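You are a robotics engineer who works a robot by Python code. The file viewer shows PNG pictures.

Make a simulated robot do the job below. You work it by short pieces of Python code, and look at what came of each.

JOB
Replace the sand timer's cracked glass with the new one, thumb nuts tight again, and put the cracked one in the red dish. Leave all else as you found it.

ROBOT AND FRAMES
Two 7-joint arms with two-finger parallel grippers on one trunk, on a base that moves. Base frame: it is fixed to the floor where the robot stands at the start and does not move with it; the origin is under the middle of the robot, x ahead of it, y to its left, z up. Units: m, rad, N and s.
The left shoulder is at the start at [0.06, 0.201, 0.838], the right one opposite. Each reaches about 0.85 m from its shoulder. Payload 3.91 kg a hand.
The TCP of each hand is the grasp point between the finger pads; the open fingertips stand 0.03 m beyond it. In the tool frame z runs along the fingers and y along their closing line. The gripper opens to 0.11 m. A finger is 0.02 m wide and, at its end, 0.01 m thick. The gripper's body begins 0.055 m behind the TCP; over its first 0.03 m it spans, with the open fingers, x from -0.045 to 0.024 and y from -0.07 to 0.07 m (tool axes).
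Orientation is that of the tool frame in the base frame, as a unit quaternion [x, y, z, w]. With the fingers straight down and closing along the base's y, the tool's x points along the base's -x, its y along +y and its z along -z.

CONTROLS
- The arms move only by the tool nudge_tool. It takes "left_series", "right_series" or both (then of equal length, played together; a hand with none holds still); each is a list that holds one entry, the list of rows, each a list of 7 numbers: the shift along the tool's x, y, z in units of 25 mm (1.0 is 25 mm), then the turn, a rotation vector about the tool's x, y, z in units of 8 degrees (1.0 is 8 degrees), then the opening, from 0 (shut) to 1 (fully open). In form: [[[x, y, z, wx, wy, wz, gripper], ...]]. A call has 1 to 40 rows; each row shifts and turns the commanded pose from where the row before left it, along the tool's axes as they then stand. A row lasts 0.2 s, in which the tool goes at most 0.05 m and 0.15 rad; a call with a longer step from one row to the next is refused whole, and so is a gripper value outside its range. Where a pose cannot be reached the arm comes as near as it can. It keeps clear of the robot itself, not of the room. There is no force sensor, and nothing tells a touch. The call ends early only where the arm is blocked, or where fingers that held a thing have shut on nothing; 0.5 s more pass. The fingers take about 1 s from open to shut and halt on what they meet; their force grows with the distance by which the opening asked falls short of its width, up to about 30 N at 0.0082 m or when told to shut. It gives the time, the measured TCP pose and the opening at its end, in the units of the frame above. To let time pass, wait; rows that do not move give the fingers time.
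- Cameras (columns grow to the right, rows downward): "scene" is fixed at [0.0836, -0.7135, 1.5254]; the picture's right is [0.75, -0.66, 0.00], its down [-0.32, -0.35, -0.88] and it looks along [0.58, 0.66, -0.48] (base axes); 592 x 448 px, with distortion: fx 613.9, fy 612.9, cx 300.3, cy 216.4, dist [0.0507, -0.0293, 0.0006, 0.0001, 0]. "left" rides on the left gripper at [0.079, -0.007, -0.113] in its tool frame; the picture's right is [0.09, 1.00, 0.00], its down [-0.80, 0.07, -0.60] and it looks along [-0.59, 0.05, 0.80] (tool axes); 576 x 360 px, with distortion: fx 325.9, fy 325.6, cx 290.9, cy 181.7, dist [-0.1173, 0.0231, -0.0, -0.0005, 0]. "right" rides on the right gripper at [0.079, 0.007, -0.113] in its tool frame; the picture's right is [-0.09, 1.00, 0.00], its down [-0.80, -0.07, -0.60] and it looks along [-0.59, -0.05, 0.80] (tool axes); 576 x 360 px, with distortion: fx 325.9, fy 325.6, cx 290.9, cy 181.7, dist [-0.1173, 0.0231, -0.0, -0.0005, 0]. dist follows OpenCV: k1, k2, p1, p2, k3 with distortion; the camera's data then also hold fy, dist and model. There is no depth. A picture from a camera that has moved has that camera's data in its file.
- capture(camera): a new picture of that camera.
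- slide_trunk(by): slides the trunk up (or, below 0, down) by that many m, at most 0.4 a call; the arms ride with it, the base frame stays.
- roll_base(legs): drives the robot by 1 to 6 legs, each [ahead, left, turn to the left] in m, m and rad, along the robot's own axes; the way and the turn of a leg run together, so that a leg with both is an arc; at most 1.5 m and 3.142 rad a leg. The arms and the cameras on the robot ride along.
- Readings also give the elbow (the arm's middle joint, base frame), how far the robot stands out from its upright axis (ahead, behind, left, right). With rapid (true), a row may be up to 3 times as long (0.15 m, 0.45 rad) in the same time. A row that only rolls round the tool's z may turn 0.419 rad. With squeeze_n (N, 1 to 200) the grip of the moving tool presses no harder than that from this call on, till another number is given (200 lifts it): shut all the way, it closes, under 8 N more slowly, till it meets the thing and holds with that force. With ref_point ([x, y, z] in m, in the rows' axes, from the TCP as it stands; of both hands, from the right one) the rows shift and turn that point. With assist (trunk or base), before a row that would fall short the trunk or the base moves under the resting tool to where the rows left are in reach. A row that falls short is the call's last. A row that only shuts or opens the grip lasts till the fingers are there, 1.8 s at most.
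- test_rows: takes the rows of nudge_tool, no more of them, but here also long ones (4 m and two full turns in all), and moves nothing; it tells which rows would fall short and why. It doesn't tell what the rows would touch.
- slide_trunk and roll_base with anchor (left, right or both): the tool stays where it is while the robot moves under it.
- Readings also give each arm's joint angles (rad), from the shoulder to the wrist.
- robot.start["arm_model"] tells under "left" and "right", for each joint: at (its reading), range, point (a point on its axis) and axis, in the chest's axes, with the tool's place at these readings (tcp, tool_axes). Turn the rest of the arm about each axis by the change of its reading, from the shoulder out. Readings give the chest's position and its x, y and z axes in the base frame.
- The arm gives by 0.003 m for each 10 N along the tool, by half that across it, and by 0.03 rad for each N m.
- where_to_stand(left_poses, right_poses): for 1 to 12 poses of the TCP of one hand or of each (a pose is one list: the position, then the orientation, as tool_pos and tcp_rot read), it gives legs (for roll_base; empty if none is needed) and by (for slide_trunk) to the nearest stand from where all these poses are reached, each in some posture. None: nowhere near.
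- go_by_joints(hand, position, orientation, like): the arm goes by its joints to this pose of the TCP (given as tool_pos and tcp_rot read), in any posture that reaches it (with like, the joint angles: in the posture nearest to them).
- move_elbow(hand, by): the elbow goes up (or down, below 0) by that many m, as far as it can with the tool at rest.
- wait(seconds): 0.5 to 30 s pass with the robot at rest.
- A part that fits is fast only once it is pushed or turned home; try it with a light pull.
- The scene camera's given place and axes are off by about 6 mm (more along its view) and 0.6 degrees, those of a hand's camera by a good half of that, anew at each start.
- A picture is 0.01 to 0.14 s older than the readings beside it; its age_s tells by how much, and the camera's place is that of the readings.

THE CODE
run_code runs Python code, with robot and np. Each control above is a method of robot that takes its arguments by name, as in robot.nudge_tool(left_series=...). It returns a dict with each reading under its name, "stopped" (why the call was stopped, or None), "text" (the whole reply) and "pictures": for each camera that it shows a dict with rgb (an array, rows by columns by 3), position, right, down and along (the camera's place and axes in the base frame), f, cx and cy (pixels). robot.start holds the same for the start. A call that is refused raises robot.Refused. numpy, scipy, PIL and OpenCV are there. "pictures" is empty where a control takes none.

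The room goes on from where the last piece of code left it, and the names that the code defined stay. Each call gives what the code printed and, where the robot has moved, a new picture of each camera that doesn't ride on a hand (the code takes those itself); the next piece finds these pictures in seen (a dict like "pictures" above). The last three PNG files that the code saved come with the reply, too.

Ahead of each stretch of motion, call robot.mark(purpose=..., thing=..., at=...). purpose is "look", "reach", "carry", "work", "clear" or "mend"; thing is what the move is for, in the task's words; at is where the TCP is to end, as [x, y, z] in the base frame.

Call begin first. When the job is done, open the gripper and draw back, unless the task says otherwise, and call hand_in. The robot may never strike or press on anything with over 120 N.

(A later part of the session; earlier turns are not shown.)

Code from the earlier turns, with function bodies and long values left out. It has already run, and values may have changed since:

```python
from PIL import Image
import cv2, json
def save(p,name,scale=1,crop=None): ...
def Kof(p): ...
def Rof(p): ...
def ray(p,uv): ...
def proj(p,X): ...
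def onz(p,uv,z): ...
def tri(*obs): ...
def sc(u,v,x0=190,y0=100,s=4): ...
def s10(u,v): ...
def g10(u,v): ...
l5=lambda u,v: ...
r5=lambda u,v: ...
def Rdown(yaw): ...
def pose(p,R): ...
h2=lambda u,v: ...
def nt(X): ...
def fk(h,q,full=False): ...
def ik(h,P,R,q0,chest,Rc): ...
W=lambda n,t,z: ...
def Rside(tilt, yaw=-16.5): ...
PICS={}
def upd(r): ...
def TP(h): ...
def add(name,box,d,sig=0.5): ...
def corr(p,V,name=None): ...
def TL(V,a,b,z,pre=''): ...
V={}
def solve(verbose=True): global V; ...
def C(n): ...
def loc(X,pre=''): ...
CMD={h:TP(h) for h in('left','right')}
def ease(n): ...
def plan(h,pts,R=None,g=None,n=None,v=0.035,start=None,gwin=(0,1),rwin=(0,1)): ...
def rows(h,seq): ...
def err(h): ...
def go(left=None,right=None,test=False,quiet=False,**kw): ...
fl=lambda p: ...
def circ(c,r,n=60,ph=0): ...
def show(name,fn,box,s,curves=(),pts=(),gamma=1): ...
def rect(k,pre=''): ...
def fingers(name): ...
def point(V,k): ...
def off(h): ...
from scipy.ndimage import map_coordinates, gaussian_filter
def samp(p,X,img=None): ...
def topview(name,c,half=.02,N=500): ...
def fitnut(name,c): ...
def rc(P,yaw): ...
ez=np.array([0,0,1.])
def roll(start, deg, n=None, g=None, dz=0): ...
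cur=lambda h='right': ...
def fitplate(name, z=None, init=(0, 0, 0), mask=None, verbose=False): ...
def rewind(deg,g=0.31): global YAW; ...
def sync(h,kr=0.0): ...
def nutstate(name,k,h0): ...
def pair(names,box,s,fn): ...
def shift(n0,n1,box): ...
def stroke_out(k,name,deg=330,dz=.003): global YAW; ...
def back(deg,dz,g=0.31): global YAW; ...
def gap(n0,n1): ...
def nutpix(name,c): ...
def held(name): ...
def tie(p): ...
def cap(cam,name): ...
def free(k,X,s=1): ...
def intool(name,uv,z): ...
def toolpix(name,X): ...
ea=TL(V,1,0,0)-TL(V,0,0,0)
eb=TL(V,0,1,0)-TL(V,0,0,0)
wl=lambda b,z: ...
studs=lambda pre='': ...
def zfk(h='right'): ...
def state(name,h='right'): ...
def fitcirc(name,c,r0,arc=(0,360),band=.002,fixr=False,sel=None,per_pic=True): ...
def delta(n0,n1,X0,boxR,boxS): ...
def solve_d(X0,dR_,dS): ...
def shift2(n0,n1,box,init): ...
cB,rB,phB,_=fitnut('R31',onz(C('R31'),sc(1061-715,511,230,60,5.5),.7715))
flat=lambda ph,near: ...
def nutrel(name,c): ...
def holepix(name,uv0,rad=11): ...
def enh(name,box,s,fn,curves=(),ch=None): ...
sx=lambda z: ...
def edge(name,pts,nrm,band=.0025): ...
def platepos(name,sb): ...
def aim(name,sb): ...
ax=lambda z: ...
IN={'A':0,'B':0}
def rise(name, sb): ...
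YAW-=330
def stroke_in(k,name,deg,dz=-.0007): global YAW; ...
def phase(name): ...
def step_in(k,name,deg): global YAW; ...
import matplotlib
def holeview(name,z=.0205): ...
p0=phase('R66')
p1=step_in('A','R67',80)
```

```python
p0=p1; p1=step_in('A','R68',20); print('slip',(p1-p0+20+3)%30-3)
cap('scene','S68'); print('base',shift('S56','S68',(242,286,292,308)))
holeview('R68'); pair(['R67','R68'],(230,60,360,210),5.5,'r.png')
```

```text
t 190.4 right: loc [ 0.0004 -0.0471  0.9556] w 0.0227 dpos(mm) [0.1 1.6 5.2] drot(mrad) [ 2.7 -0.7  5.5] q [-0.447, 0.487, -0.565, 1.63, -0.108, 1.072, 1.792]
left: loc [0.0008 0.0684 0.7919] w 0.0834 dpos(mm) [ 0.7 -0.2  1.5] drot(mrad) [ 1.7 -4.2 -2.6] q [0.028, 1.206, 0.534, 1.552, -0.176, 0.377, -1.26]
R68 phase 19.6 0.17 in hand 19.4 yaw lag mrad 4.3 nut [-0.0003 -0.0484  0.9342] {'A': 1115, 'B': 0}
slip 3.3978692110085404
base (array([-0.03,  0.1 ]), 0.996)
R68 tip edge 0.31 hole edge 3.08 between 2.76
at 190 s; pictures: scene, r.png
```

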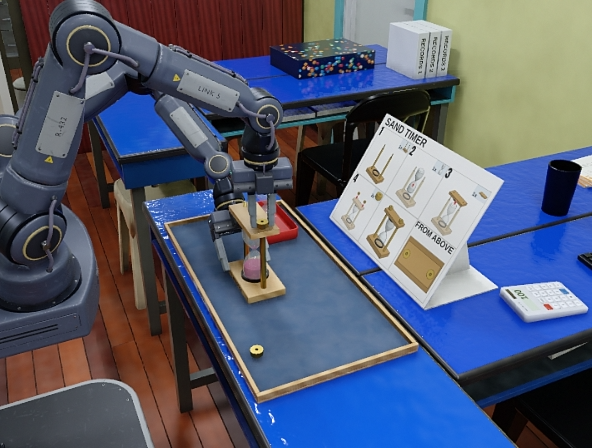

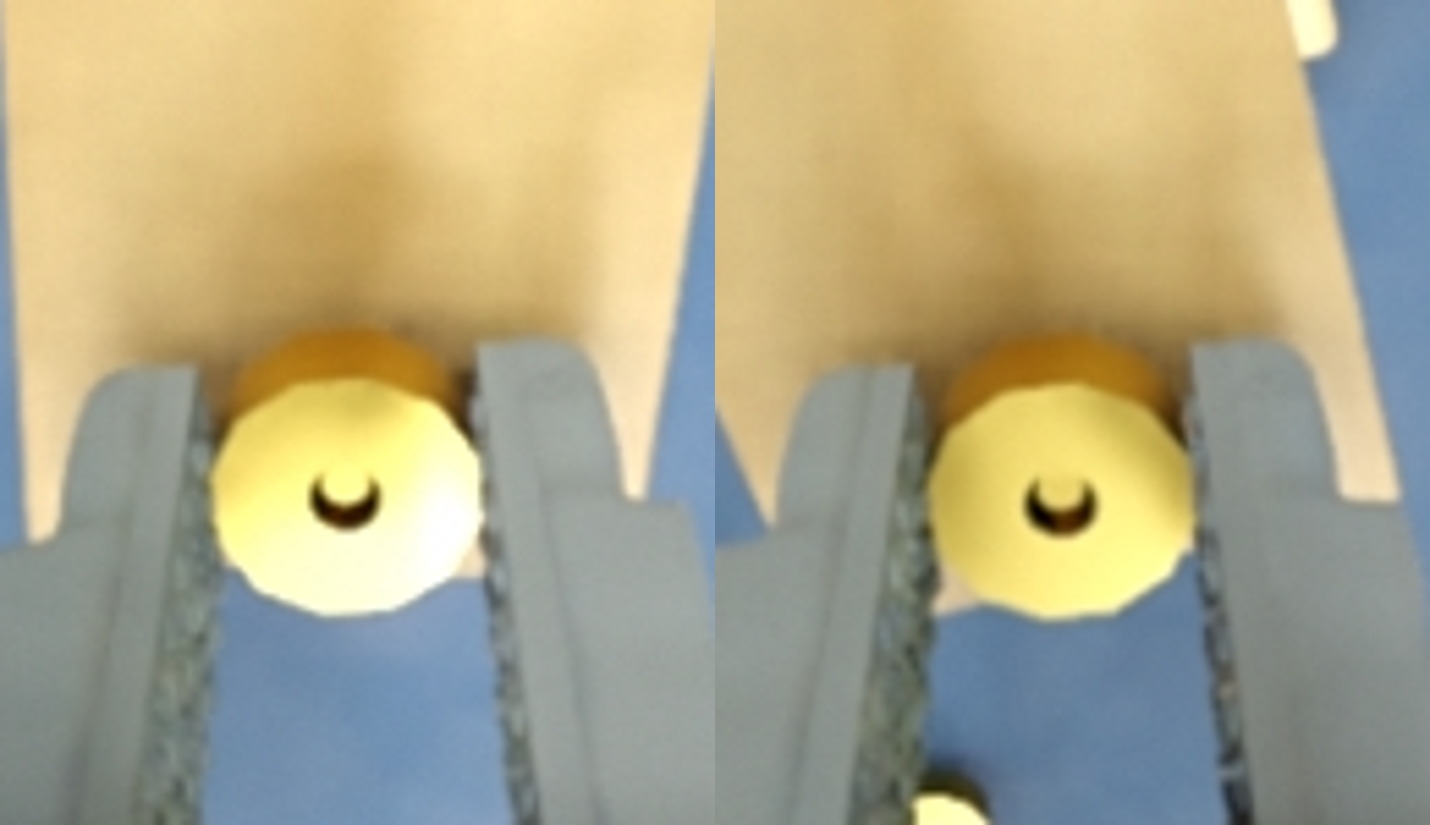

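```python
p0=p1; p1=step_in('A','R69',20); print('slip',(p1-p0+20+3)%30-3)
cap('scene','S69'); print('base',shift('S56','S69',(242,286,292,308)))
holeview('R69'); pair(['R68','R69'],(230,60,360,210),5.5,'r.png')
```

```text
t 191.4 right: loc [-0.001  -0.0487  0.9552] w 0.0213 dpos(mm) [-1.7  0.4  4.8] drot(mrad) [0.  0.  9.6] q [-0.501, 0.503, -0.646, 1.632, -0.059, 1.065, 2.098]
left: loc [0.0008 0.0684 0.7919] w 0.0834 dpos(mm) [ 0.7 -0.2  1.5] drot(mrad) [ 1.5 -5.7  1.1] q [0.028, 1.206, 0.534, 1.553, -0.176, 0.375, -1.26]
R69 phase 18.3 0.11 in hand 8.1 yaw lag mrad 8.6 nut [-0.0015 -0.0491  0.9346] {'A': 1135, 'B': 0}
slip 18.654910348017985
base (array([-0.06,  0.11]), 0.995)
R69 tip edge 0.36 hole edge 2.91 between 2.55
at 191 s; pictures: scene, r.png
```

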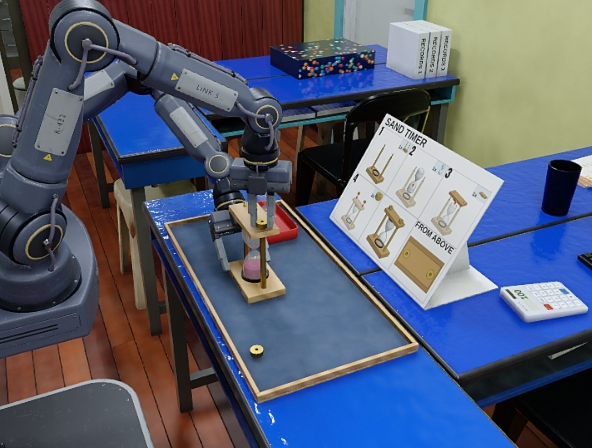

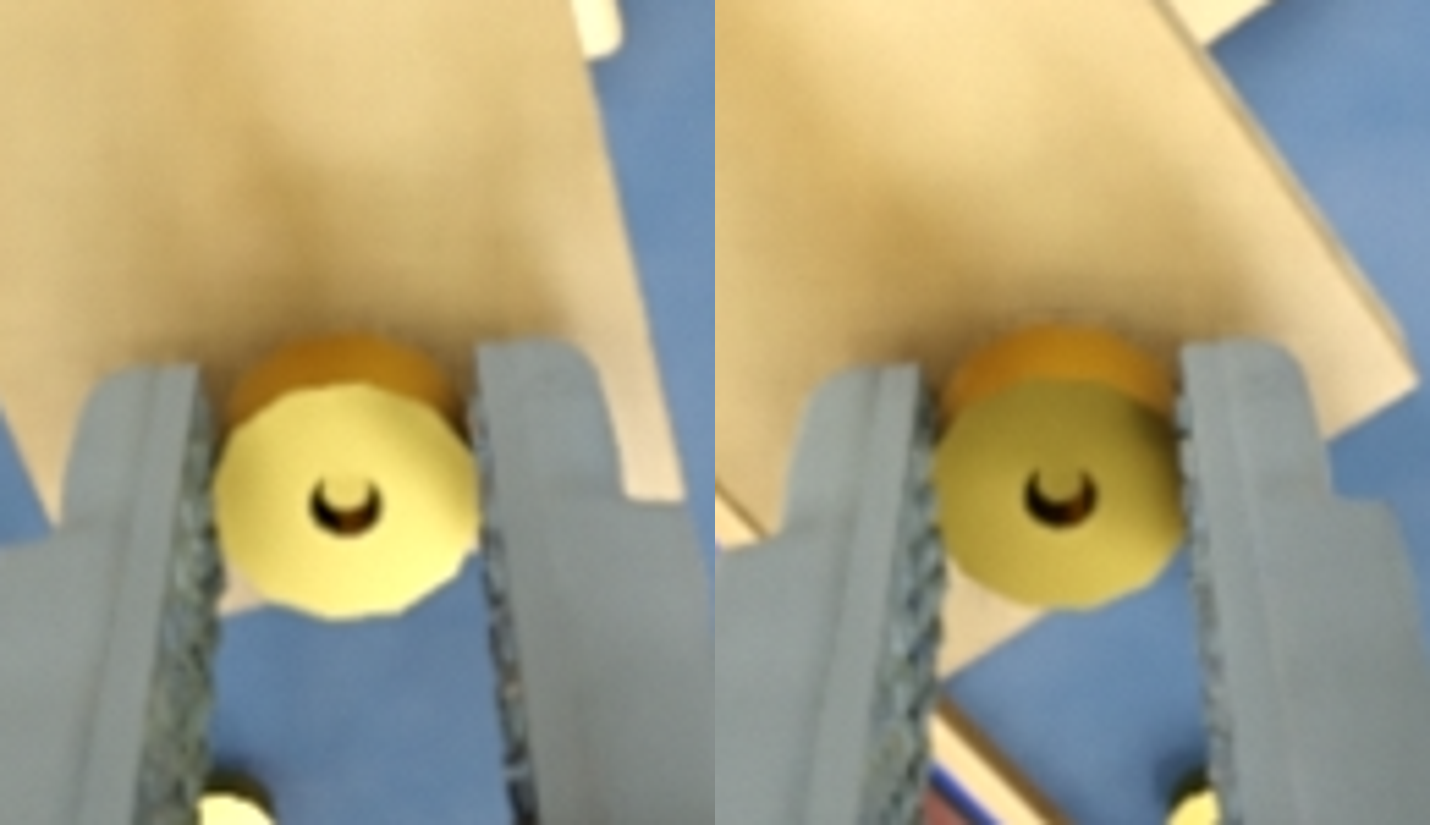

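```python
robot.mark(purpose='clear',thing='thumb nut',at=fl(TP('right')[0]))
go(right=[(*CMD['right'],0.33)],quiet=True); cap('right','R70'); phase('R70')
yB=flat(phB,5); dR_=np.array([-.0008,.0003,.0042]); PBm=cB*[1,1,0]-dR_
robot.mark(purpose='reach',thing='second thumb nut',at=fl(cB*[1,1,0]+.7915*ez))
P,R=CMD['right']
s=plan('right',[P+.024*ez,TL(V,-.03,-.11,.975),TL(V,-.07,-.195,.92),PBm+.85*ez,PBm+.812*ez],Rdown(yB),0.31,n=22,rwin=(0,.95))
go(right=s); YAW=yB
cap('right','R71'); c,d=nutrel('R71',cB); assert np.linalg.norm(d)<.0025
show('R71','r.png',(200,60,390,220),4,[circ(c,.012)])
P,R=CMD['right']; P=P+d*.8
go(right=[(P-z*ez,R,.31) for z in(.007,.016,.0205,.0205)]+[(P-.0205*ez,R,0)])
state('R72'); print(holepix('R72',(292,150))); nutrel('R72',c)
pair(['R54','R72'],(230,60,360,210),5.5,'r2.png')
```

```text
R70 phase 16.9 0.13 in hand 6.7 yaw lag mrad -1.2 nut [-0.0008 -0.0486  0.9346] {'A': 1135, 'B': 0}
t 196.9 right: loc [-0.0816 -0.215   0.8121] w 0.0333 dpos(mm) [-1.8  0.5  4.3] drot(mrad) [ 0.1 -2.   3.8] q [0.307, 0.503, -0.271, 1.85, -0.284, 0.637, -0.723]
R71 nut [-0.08   -0.2151  0.7715] r 11.85 phase 20.9 off a,b mm 0.59 0.05 TCP z 0.812
t 198.6 right: loc [-0.0801 -0.215   0.7919] w 0.0231 dpos(mm) [-0.8  0.2  4.6] drot(mrad) [ 0.1 -2.   1.8] q [0.326, 0.555, -0.269, 1.847, -0.283, 0.586, -0.723]
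R72 z over aim (reading, camera, joints) mm [4.6 3.8 5.3]
[292.1465 149.8545]
R72 nut [-0.0807 -0.2152  0.7715] r 11.85 phase 20.4 off a,b mm -0.31 -0.16 TCP z 0.7915
at 199 s; pictures: scene, r.png, r2.png
```

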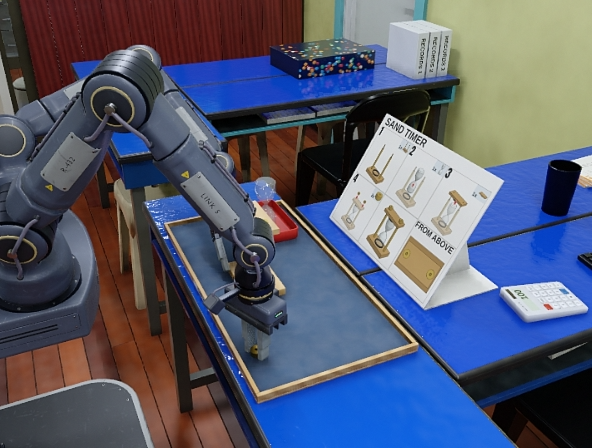

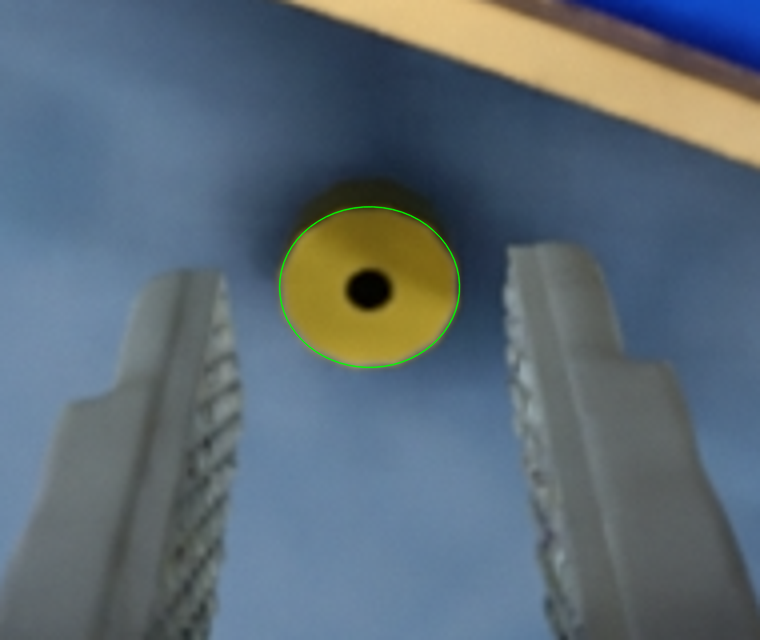

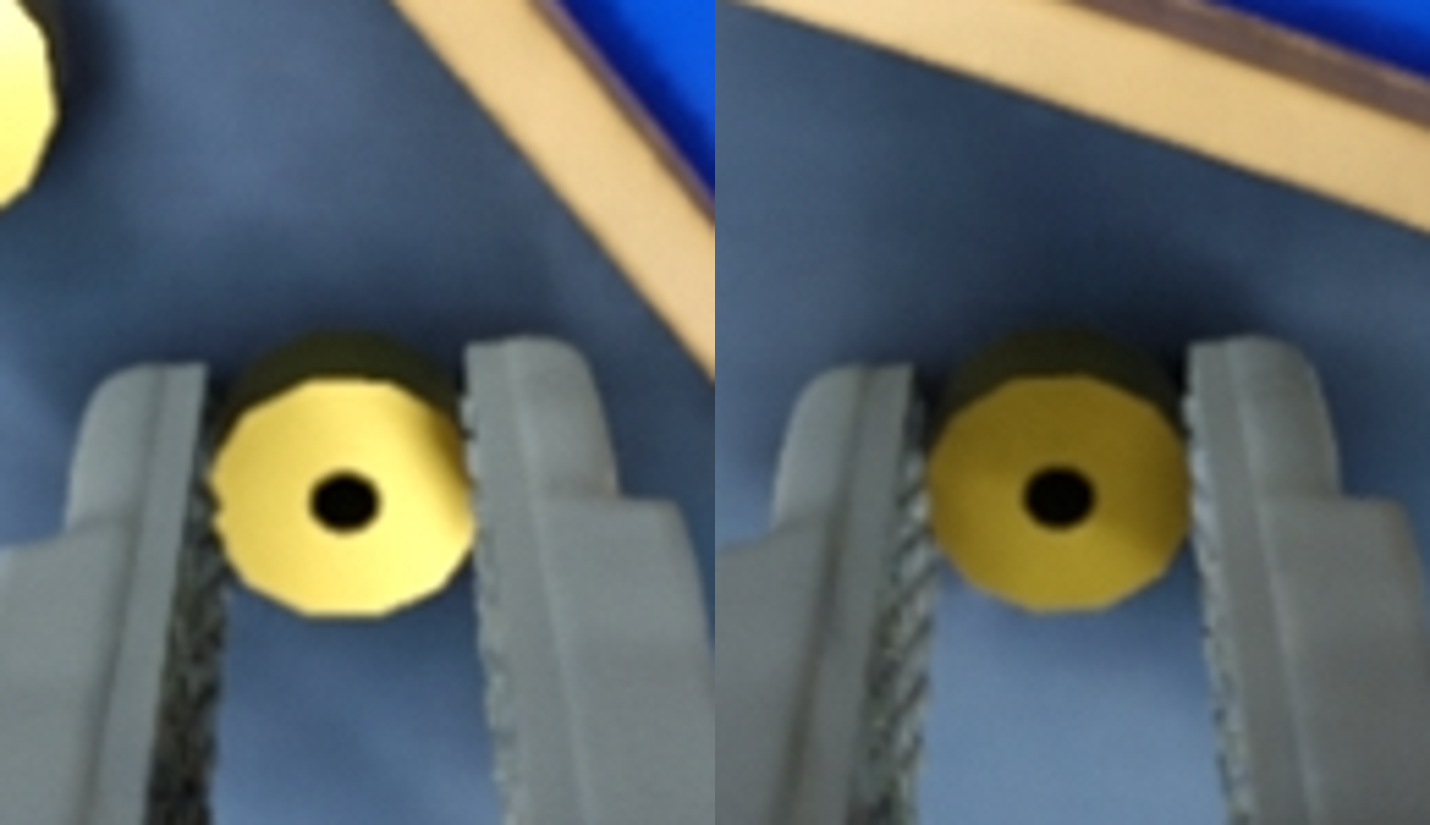

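```python
SB=TL(V,0.0005,.0508,0)
robot.mark(purpose='carry',thing='second thumb nut',at=fl(SB+.957*ez))
P,R=CMD['right']
s=plan('right',[P+.09*ez,TL(V,-.06,-.15,.972),TL(V,-.014,0.0,.994),SB+.99*ez-dR_],Rdown(178.3),0,n=27,rwin=(.1,1))
go(right=s); YAW=178.3
state('R73'); print(holepix('R73',(292,150)))
Pt,Rt=PICS['R73']['R']; N=Pt+Rt.apply([0,0,.034]); ax=lambda z: np.array([N[0],N[1],z]); print(loc(N))
show('R73','r.png',(230,40,360,180),7,[circ(ax(.932),.002),circ(ax(V['zp']),.003),rect('p')])
enh('R73',(275,98,310,133),20,'r2.png')
```

```text
t 204.4 right: loc [0.0002 0.0518 0.9897] w 0.0231 dpos(mm) [-0.8  1.4  3.9] drot(mrad) [ 2.  -2.  -4.3] q [0.012, 0.51, 0.408, 1.56, -0.545, 1.283, -2.827]
R73 z over aim (reading, camera, joints) mm [3.9 4.3 5.2]
[290.5174 149.4963]
[-0.0004  0.0515  0.9559]
at 204 s; pictures: scene, r.png, r2.png
```

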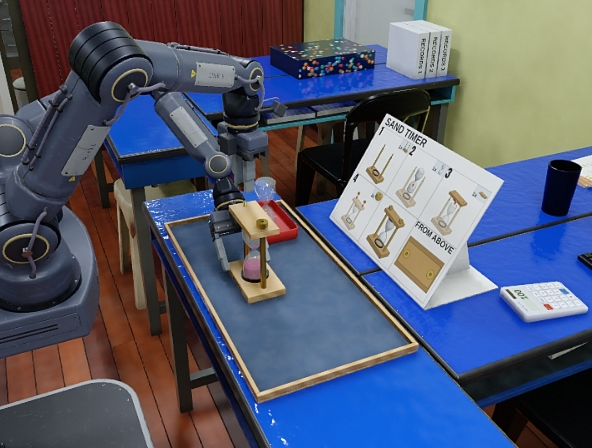

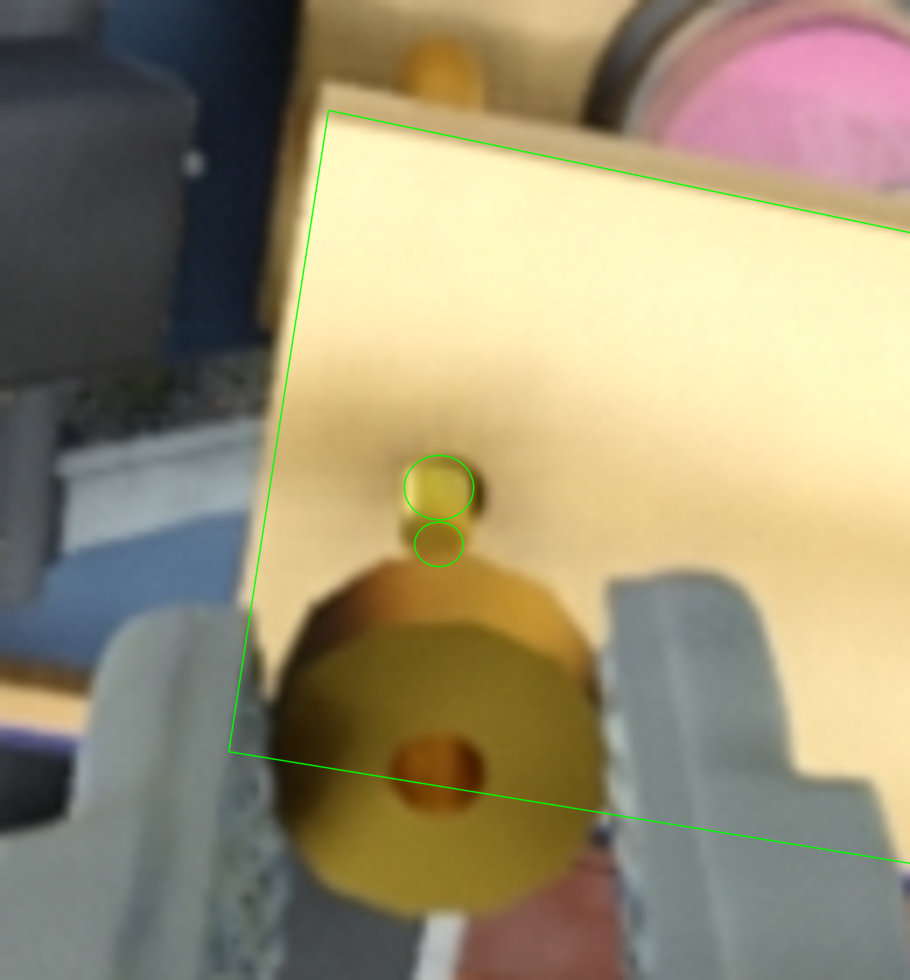

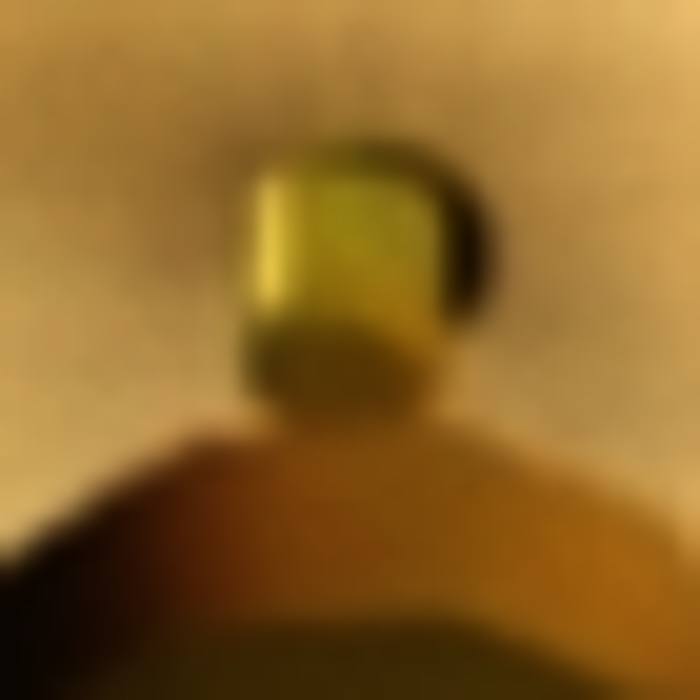

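```python
st=onz(C('R73'),sc(343,245,275,98,20),V['zp']); pp=platepos('R73',1); STUD=loc(st)[:2]-pp; print(loc(st),pp,STUD)
def aim(name,sb,uv=(292.15,149.85)):
    Pt,Rt=PICS[name]['R']; x=intool(name,uv,.0203); N=Pt+Rt.apply([x[0],x[1],.034]); e=STUD+platepos(name,sb)-loc(N)[:2]
    print(name,'nut bottom',loc(N),'stud minus nut mm',(e*1000).round(2)); return e[0]*ea+e[1]*eb
e=aim('R73',1)
P,R=CMD['right']
go(right=[(P+e*f-z*ez,R,0) for f,z in((.5,.005),(1,.013),(1,.019),(1,.0215))])
z0=state('R74'); e=aim('R74',1)
Pt,Rt=PICS['R74']['R']; N=Pt+Rt.apply([0,0,.034]); ax=lambda z: np.array([N[0],N[1],z])
show('R74','r.png',(230,50,360,190),6,[circ(ax(V['zp']),.003),rect('p')])
```

```text
[-0.0008  0.0517  0.9204] [-0.0003  0.001 ] [-0.0005  0.0508]
R73 nut bottom [-0.0001  0.0516  0.9559] stud minus nut mm [-0.72  0.15]
t 205.6 right: loc [-0.0005  0.0505  0.9698] w 0.0231 dpos(mm) [-1.2 -0.1  5.5] drot(mrad) [ 2.  -2.  -4.3] q [0.023, 0.529, 0.398, 1.6, -0.562, 1.225, -2.812]
R74 z over aim (reading, camera, joints) mm [5.5 4.2 6. ]
R74 nut bottom [-0.0013  0.0509  0.9352] stud minus nut mm [1.56 0.32]
at 206 s; pictures: scene, r.png
```

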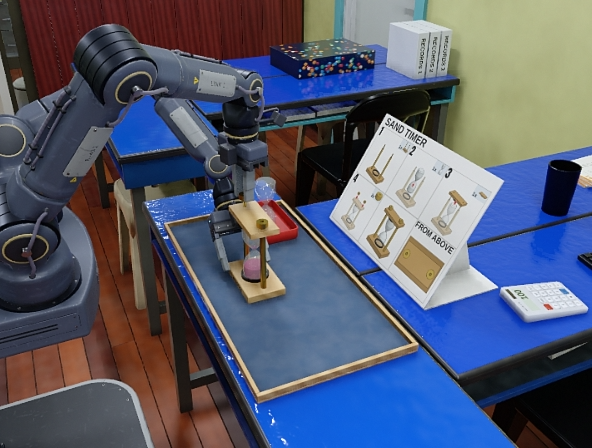

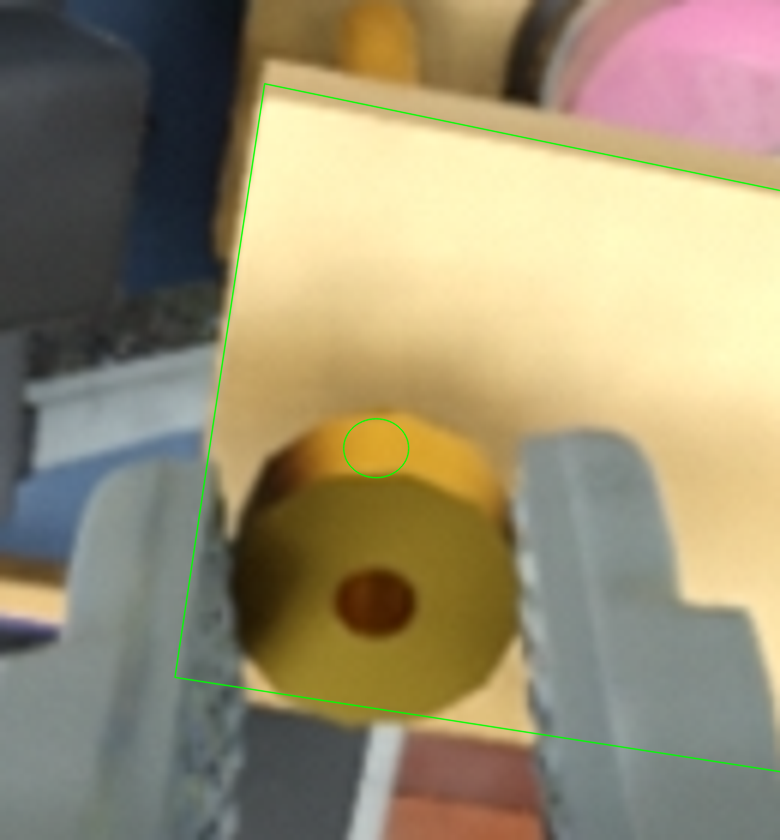

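```python
def planeview(name,a0,a1,b0,b1,z,res=.0001):
    A=np.arange(a1,a0,-res); B=np.arange(b1,b0,-res); X=TL(V,0,0,z)+A[:,None,None]*ea+B[None,:,None]*eb
    uv=proj(C(name),X.reshape(-1,3)).reshape(len(A),len(B),2).astype(np.float32)
    return cv2.remap(np.asarray(PICS[name]['rgb']).astype(np.uint8),uv[...,0],uv[...,1],cv2.INTER_CUBIC)
for n in('R73','R74'):
    print(n,platepos(n,1),[round(1000*edge(n,[TL(V,V['pw'],b,V['zp'])],ea),2) for b in(.04,.05,.06)])
print('near',[round(-1000*edge('R74',[TL(V,-V['pw'],b,V['zp'])],-ea),2) for b in(.03,.032,.034,.056,.057)])
ims=[]
for n in('R73','R74'):
    im=planeview(n,-.04,.04,.02,.08,V['zp']); cv2.rectangle(im,(141,101),(700,699),(0,255,0),1); ims.append(im)
Image.fromarray(np.hstack(ims)).save('t.png')
```

```text
R73 [-0.0003  0.001 ] [-0.92, 0.05, 1.4]
R74 [0.0008 0.0004] [-1.26, 0.29, 2.02]
near [-1.59, -1.51, -1.58, -1.71, -1.55]
at 206 s; pictures: t.png
```

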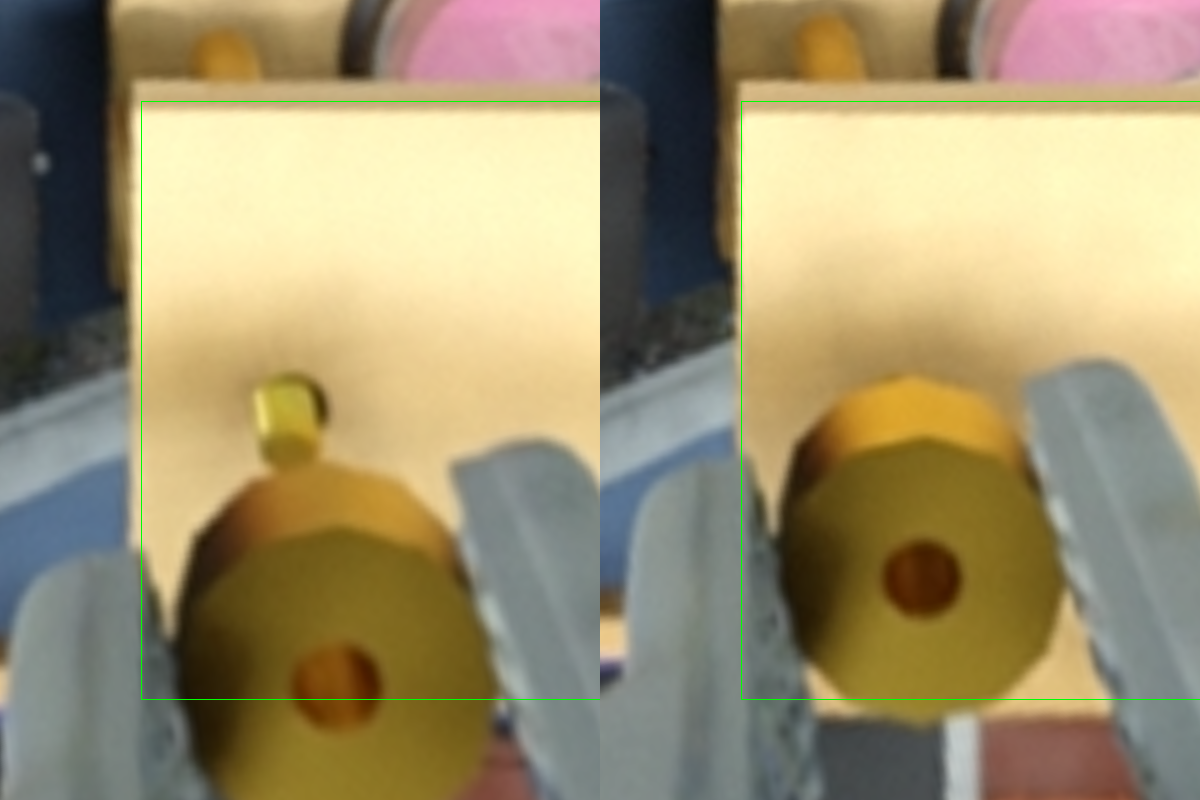

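```python
def platepos(name,sb):
    da=edge(name,[TL(V,V['pw']-.001,sb*b,V['zp']) for b in np.arange(.038,.0621,.001)],ea,.0017)-.001
    db=sb*edge(name,[TL(V,a,sb*V['pl'],V['zp']) for a in np.arange(.004,.027,.001)],sb*eb)
    return np.array([da,db])
STUD=loc(st)[:2]-platepos('R73',1); e=aim('R74',1); assert np.linalg.norm(e)<.0007
P,R=CMD['right']; P=P+e*.6
go(right=[(P-z*ez,R,0) for z in(.0015,.004,.007)])
z=state('R75'); aim('R75',1)
if z<z0+1.0:
    P,R=CMD['right']; go(right=[(P-z*ez,R,0) for z in(.0025,.005,.0072)])
    z=state('R76'); aim('R76',1); rise('R76',1)
    pair(['R26','R76'],(230,60,360,210),5.5,'r.png')
```

```text
R74 nut bottom [-0.0013  0.0509  0.9352] stud minus nut mm [0.09 0.32]
t 206.5 right: loc [-0.0005  0.0514  0.9618] w 0.0231 dpos(mm) [-1.1  0.7  4.5] drot(mrad) [ 2.  -2.  -4.3] q [0.024, 0.538, 0.394, 1.613, -0.569, 1.206, -2.806]
R75 z over aim (reading, camera, joints) mm [4.5 4.2 5.5]
R75 nut bottom [-0.001   0.0516  0.9276] stud minus nut mm [ 0.54 -0.02]
t 207.4 right: loc [-0.0012  0.051   0.958 ] w 0.0231 dpos(mm) [-1.9  0.5  7.9] drot(mrad) [ 3.9 -4.1 -6.3] q [0.026, 0.545, 0.393, 1.618, -0.572, 1.194, -2.803]
R76 z over aim (reading, camera, joints) mm [7.9 7.7 8.6]
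R76 nut bottom [-0.0009  0.051   0.9239] stud minus nut mm [-0.39 -0.09]
R76 rise mm 2.33 phase 12.4 0.18 nut in tool [-0.     -0.0001  0.0211]
at 207 s; pictures: scene, r.png
```

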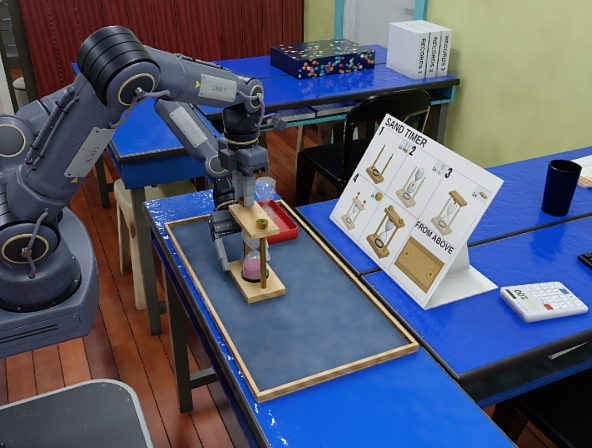

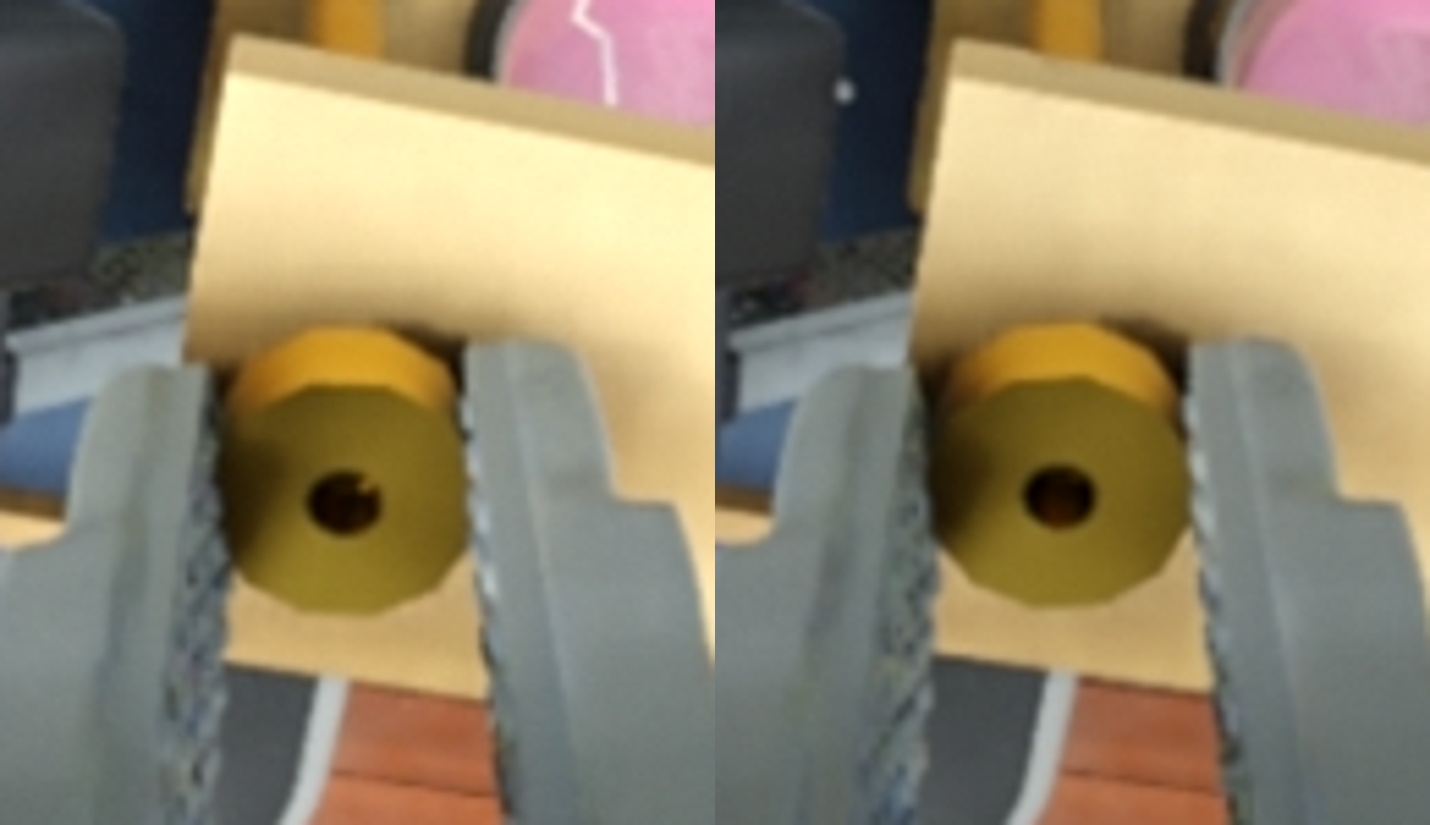

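```python
robot.mark(purpose='work',thing='second thumb nut',at=fl(TP('right')[0]))
s=roll(cur(),-30,n=4,dz=.0005); s+=roll(s[-1],-330)
go(right=s); YAW-=360; IN['B']+=360
state('R77'); Q=rise('R77',1); assert Q[2]-V['zn']<.0021
back(270,.0015)
stroke_in('B','R78',270,-.0006)
back(270,0)
stroke_in('B','R79',270,-.0006)
holeview('R79')
pair(['R77','R78','R79'],(255,110,330,185),6.3,'r.png')
```

```text
t 212.0 right: loc [0.0001 0.0512 0.9561] w 0.0231 dpos(mm) [-0.6  0.3  5.5] drot(mrad) [-2.  -2.  -0.3] q [-0.918, 0.75, -1.025, 1.618, 0.307, 1.105, 2.782]
R77 z over aim (reading, camera, joints) mm [5.5 5.8 6.9]
R77 rise mm 1.02 phase 12.1 0.17 nut in tool [ 0.0001 -0.0001  0.0208]
t 215.8 right: loc [-0.0012  0.052   0.9576] w 0.0339 dpos(mm) [-1.6  1.5  5.5] drot(mrad) [-4.2  1.5  4.2] q [-0.194, 0.52, 0.093, 1.621, -0.431, 1.138, -1.346]
t 219.6 right: loc [-0.0004  0.0508  0.9568] w 0.0228 dpos(mm) [-1.1  0.1  5.3] drot(mrad) [-0.  -2.  -0.3] q [-0.916, 0.749, -1.021, 1.618, 0.305, 1.101, 2.784]
R78 z over aim (reading, camera, joints) mm [5.3 5.6 5.9]
R78 rise mm 0.53 phase 12.6 0.18 nut in tool [-0.0005 -0.0001  0.022 ]
{'A': 1135, 'B': 630} -181.7 left [0.0006 0.0689 0.792 ]
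t 223.4 right: loc [0.0007 0.0523 0.9563] w 0.0338 dpos(mm) [0.3 1.2 4.8] drot(mrad) [2.9 5.6 4.2] q [-0.182, 0.525, 0.099, 1.614, -0.426, 1.14, -1.354]
t 227.2 right: loc [-0.      0.0518  0.9567] w 0.023 dpos(mm) [-0.5  0.9  5.8] drot(mrad) [ 4.  -0.1  1.7] q [-0.913, 0.747, -1.016, 1.618, 0.302, 1.101, 2.784]
R79 z over aim (reading, camera, joints) mm [5.8 4.9 5.6]
R79 rise mm 0.01 phase 13.1 0.15 nut in tool [-0.     -0.0002  0.0218]
{'A': 1135, 'B': 900} -181.7 left [0.0007 0.0689 0.7919]
R79 tip edge -2.49 hole edge 3.2 between 5.69
at 227 s; pictures: scene, r.png
```

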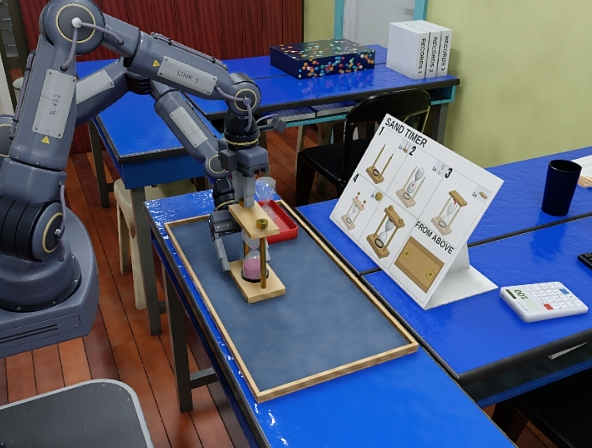

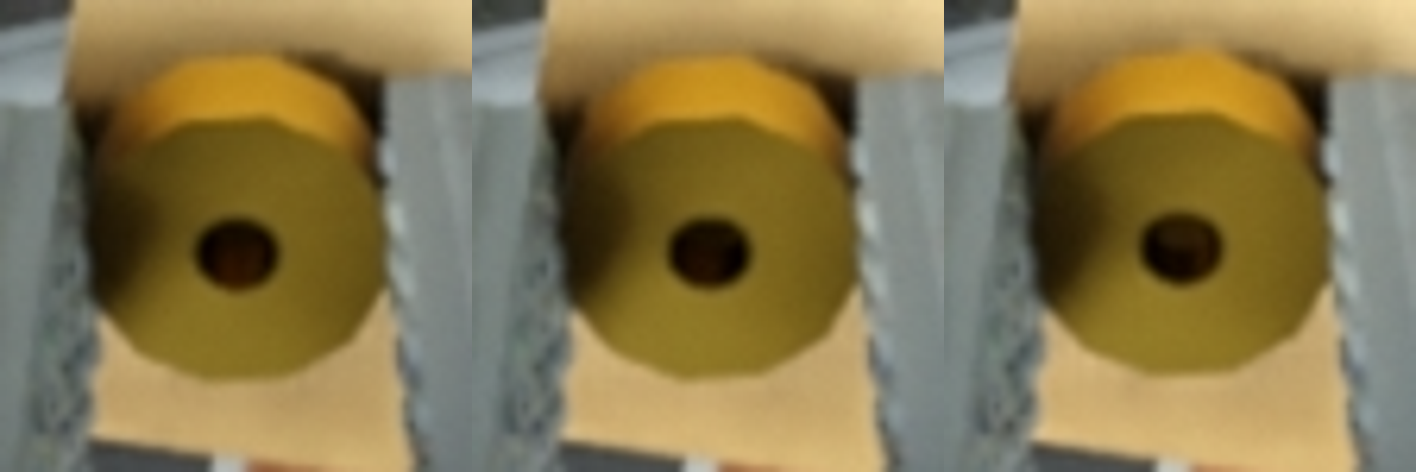

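```python
P,R=CMD['right']; s=[(P,R,0.31)]; go(right=s+roll(s[-1],270,dz=-.0013)); YAW+=270
s=[(*CMD['right'],0.0)]; s+=roll(s[-1],-165,dz=-.0003); s+=roll(s[-1],-35,n=4)
go(right=s); YAW-=200; IN['B']+=200
cap('right','R80'); p1=phase('R80'); print('slip',(p1-13.1+200+3)%30-3); holeview('R80')
p0=p1; p1=step_in('B','R81',22); print('slip',(p1-p0+22+3)%30-3); holeview('R81')
pair(['R80','R81'],(230,60,360,210),5.5,'r.png')
```

```text
t 231.1 right: loc [-0.0002  0.052   0.9536] w 0.0341 dpos(mm) [-0.6  1.2  4. ] drot(mrad) [-2.9 -2.8  1.4] q [-0.182, 0.527, 0.099, 1.621, -0.435, 1.129, -1.342]
t 234.9 right: loc [-0.0003  0.0518  0.9536] w 0.0229 dpos(mm) [-0.8  1.   4.3] drot(mrad) [4.4 0.6 3.4] q [-0.723, 0.614, -0.679, 1.623, 0.031, 1.061, 1.777]
R80 phase 27.4 0.15 in hand 19.1 yaw lag mrad 2.8 nut [-0.0007  0.0506  0.9325] {'A': 1135, 'B': 1100}
slip 4.319941322399501
R80 tip edge 0.48 hole edge 2.99 between 2.51
t 235.8 right: loc [-0.0001  0.0518  0.9537] w 0.0215 dpos(mm) [-0.6  1.   4.4] drot(mrad) [1.8 0.8 2. ] q [-0.798, 0.658, -0.805, 1.618, 0.124, 1.072, 2.086]
left: loc [0.0008 0.0689 0.7919] w 0.0834 dpos(mm) [0.8 0.3 1.5] drot(mrad) [ 1.7 -4.2 -2.6] q [0.028, 1.204, 0.534, 1.553, -0.176, 0.377, -1.258]
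R81 phase 23.5 0.12 in hand 7.2 yaw lag mrad 2.5 nut [-0.0011  0.0508  0.9325] {'A': 1135, 'B': 1122}
slip 18.124823546007825
R81 tip edge 0.4 hole edge 3.16 between 2.76
at 236 s; pictures: scene, r.png
```

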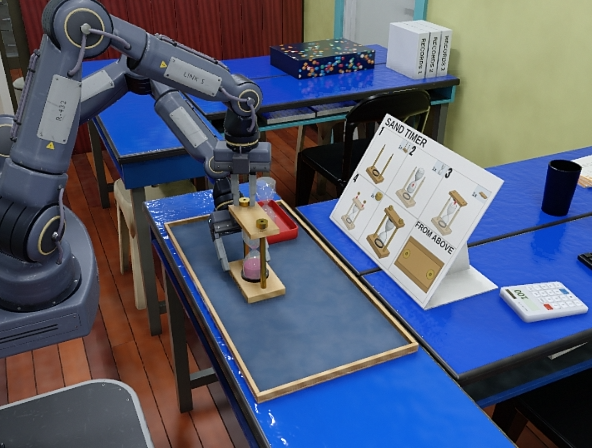

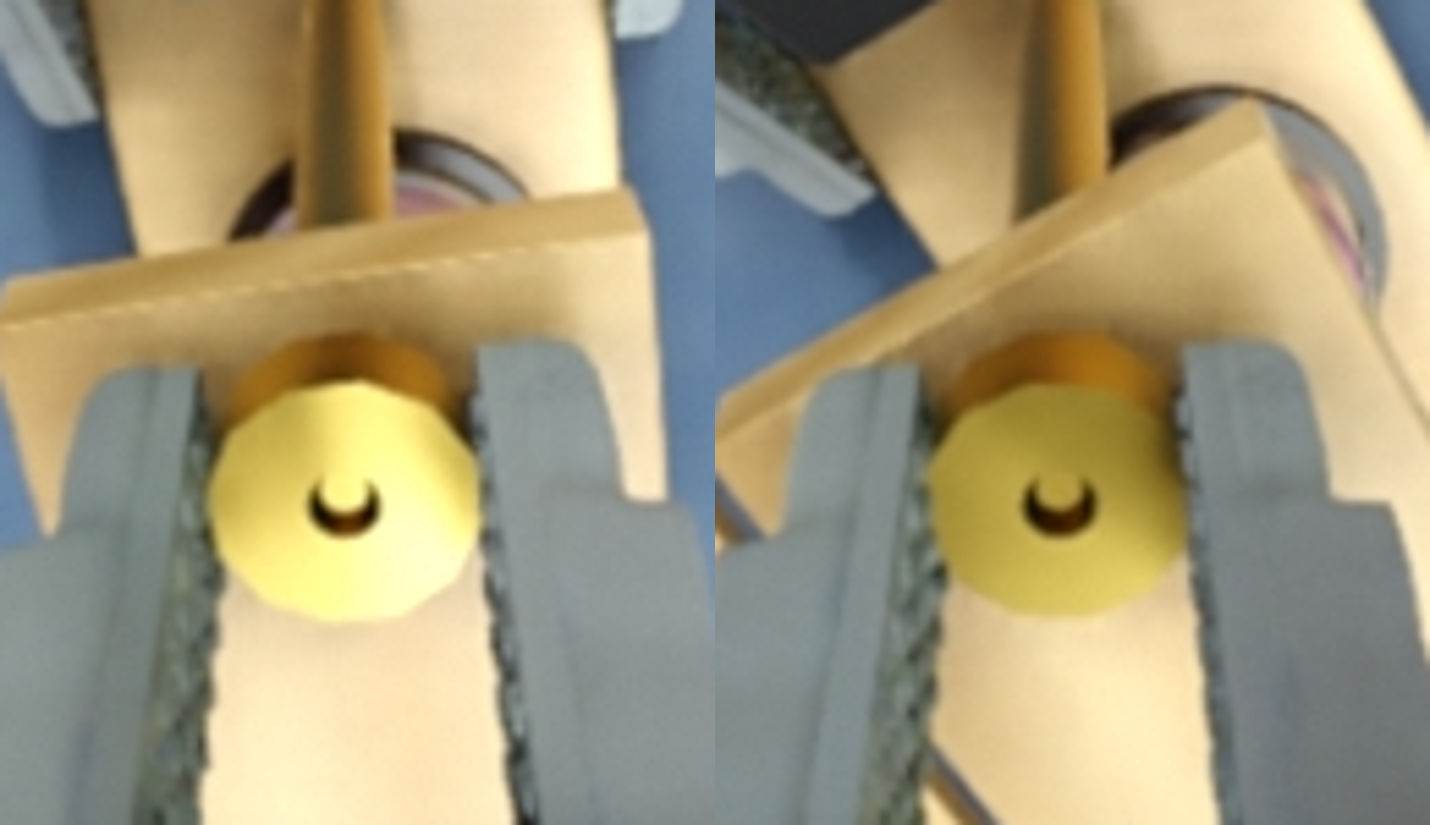

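```python
endR=TL(V,-.07,-.02,1.08); endL=wl(.19,.90)-.04*ea
robot.mark(purpose='clear',thing='sand timer',at=fl(endR))
go(right=[(*CMD['right'],0.4)],quiet=True); cap('right','R82'); phase('R82')
go(left=[(*CMD['left'],1.0)],quiet=True)
P,R=CMD['right']
sR=plan('right',[P+.035*ez,endR],Rdown(-70),1.0,n=13,rwin=(.2,1),gwin=(.25,1))
sL=plan('left',[wl(.10,.82),endL],None,1.0,n=13)
go(sL,sR)
cap('scene','S83'); cap('right','R83'); cap('left','L83')
print('base',shift('S2','S83',(242,286,292,308)),'plate',shift('S2','S83',(247,234,281,241)),'dish',shift('S2','S83',(280,215,302,244)))
pair(['S2','S83'],(210,165,310,315),7,'s.png'); save(PICS['R83'],'r.png',3,(100,0,500,230))
Image.fromarray(np.asarray(PICS['L83']['rgb']).astype(np.uint8)).crop((140,0,500,230)).resize((1260,805),Image.BICUBIC).rotate(180).save('l.png')
```

```text
R82 phase 23.8 0.15 in hand 7.5 yaw lag mrad 3.6 nut [-0.0002  0.051   0.9337] {'A': 1135, 'B': 1122}
t 240.7 left: loc [-0.0391  0.213   0.9212] w 0.1096 dpos(mm) [0.8 0.8 1. ] drot(mrad) [ 1.6 -1.  -2.6] q [0.414, 0.726, 0.759, 1.855, -0.073, 0.641, -1.34]
t 240.7 right: loc [-0.0722 -0.0184  1.0854] w 0.1075 dpos(mm) [-1.6  2.2  5.4] drot(mrad) [ 2.1 -3.9  3.6] q [-0.82, 0.182, -0.667, 1.63, -0.237, 1.422, 1.133]
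base (array([-0.34, -0.53]), 0.994) plate (array([-0.47, -0.31]), 0.987) dish (array([0.02, 0.  ]), 0.993)
at 241 s; pictures: scene, s.png, r.png, l.png
```

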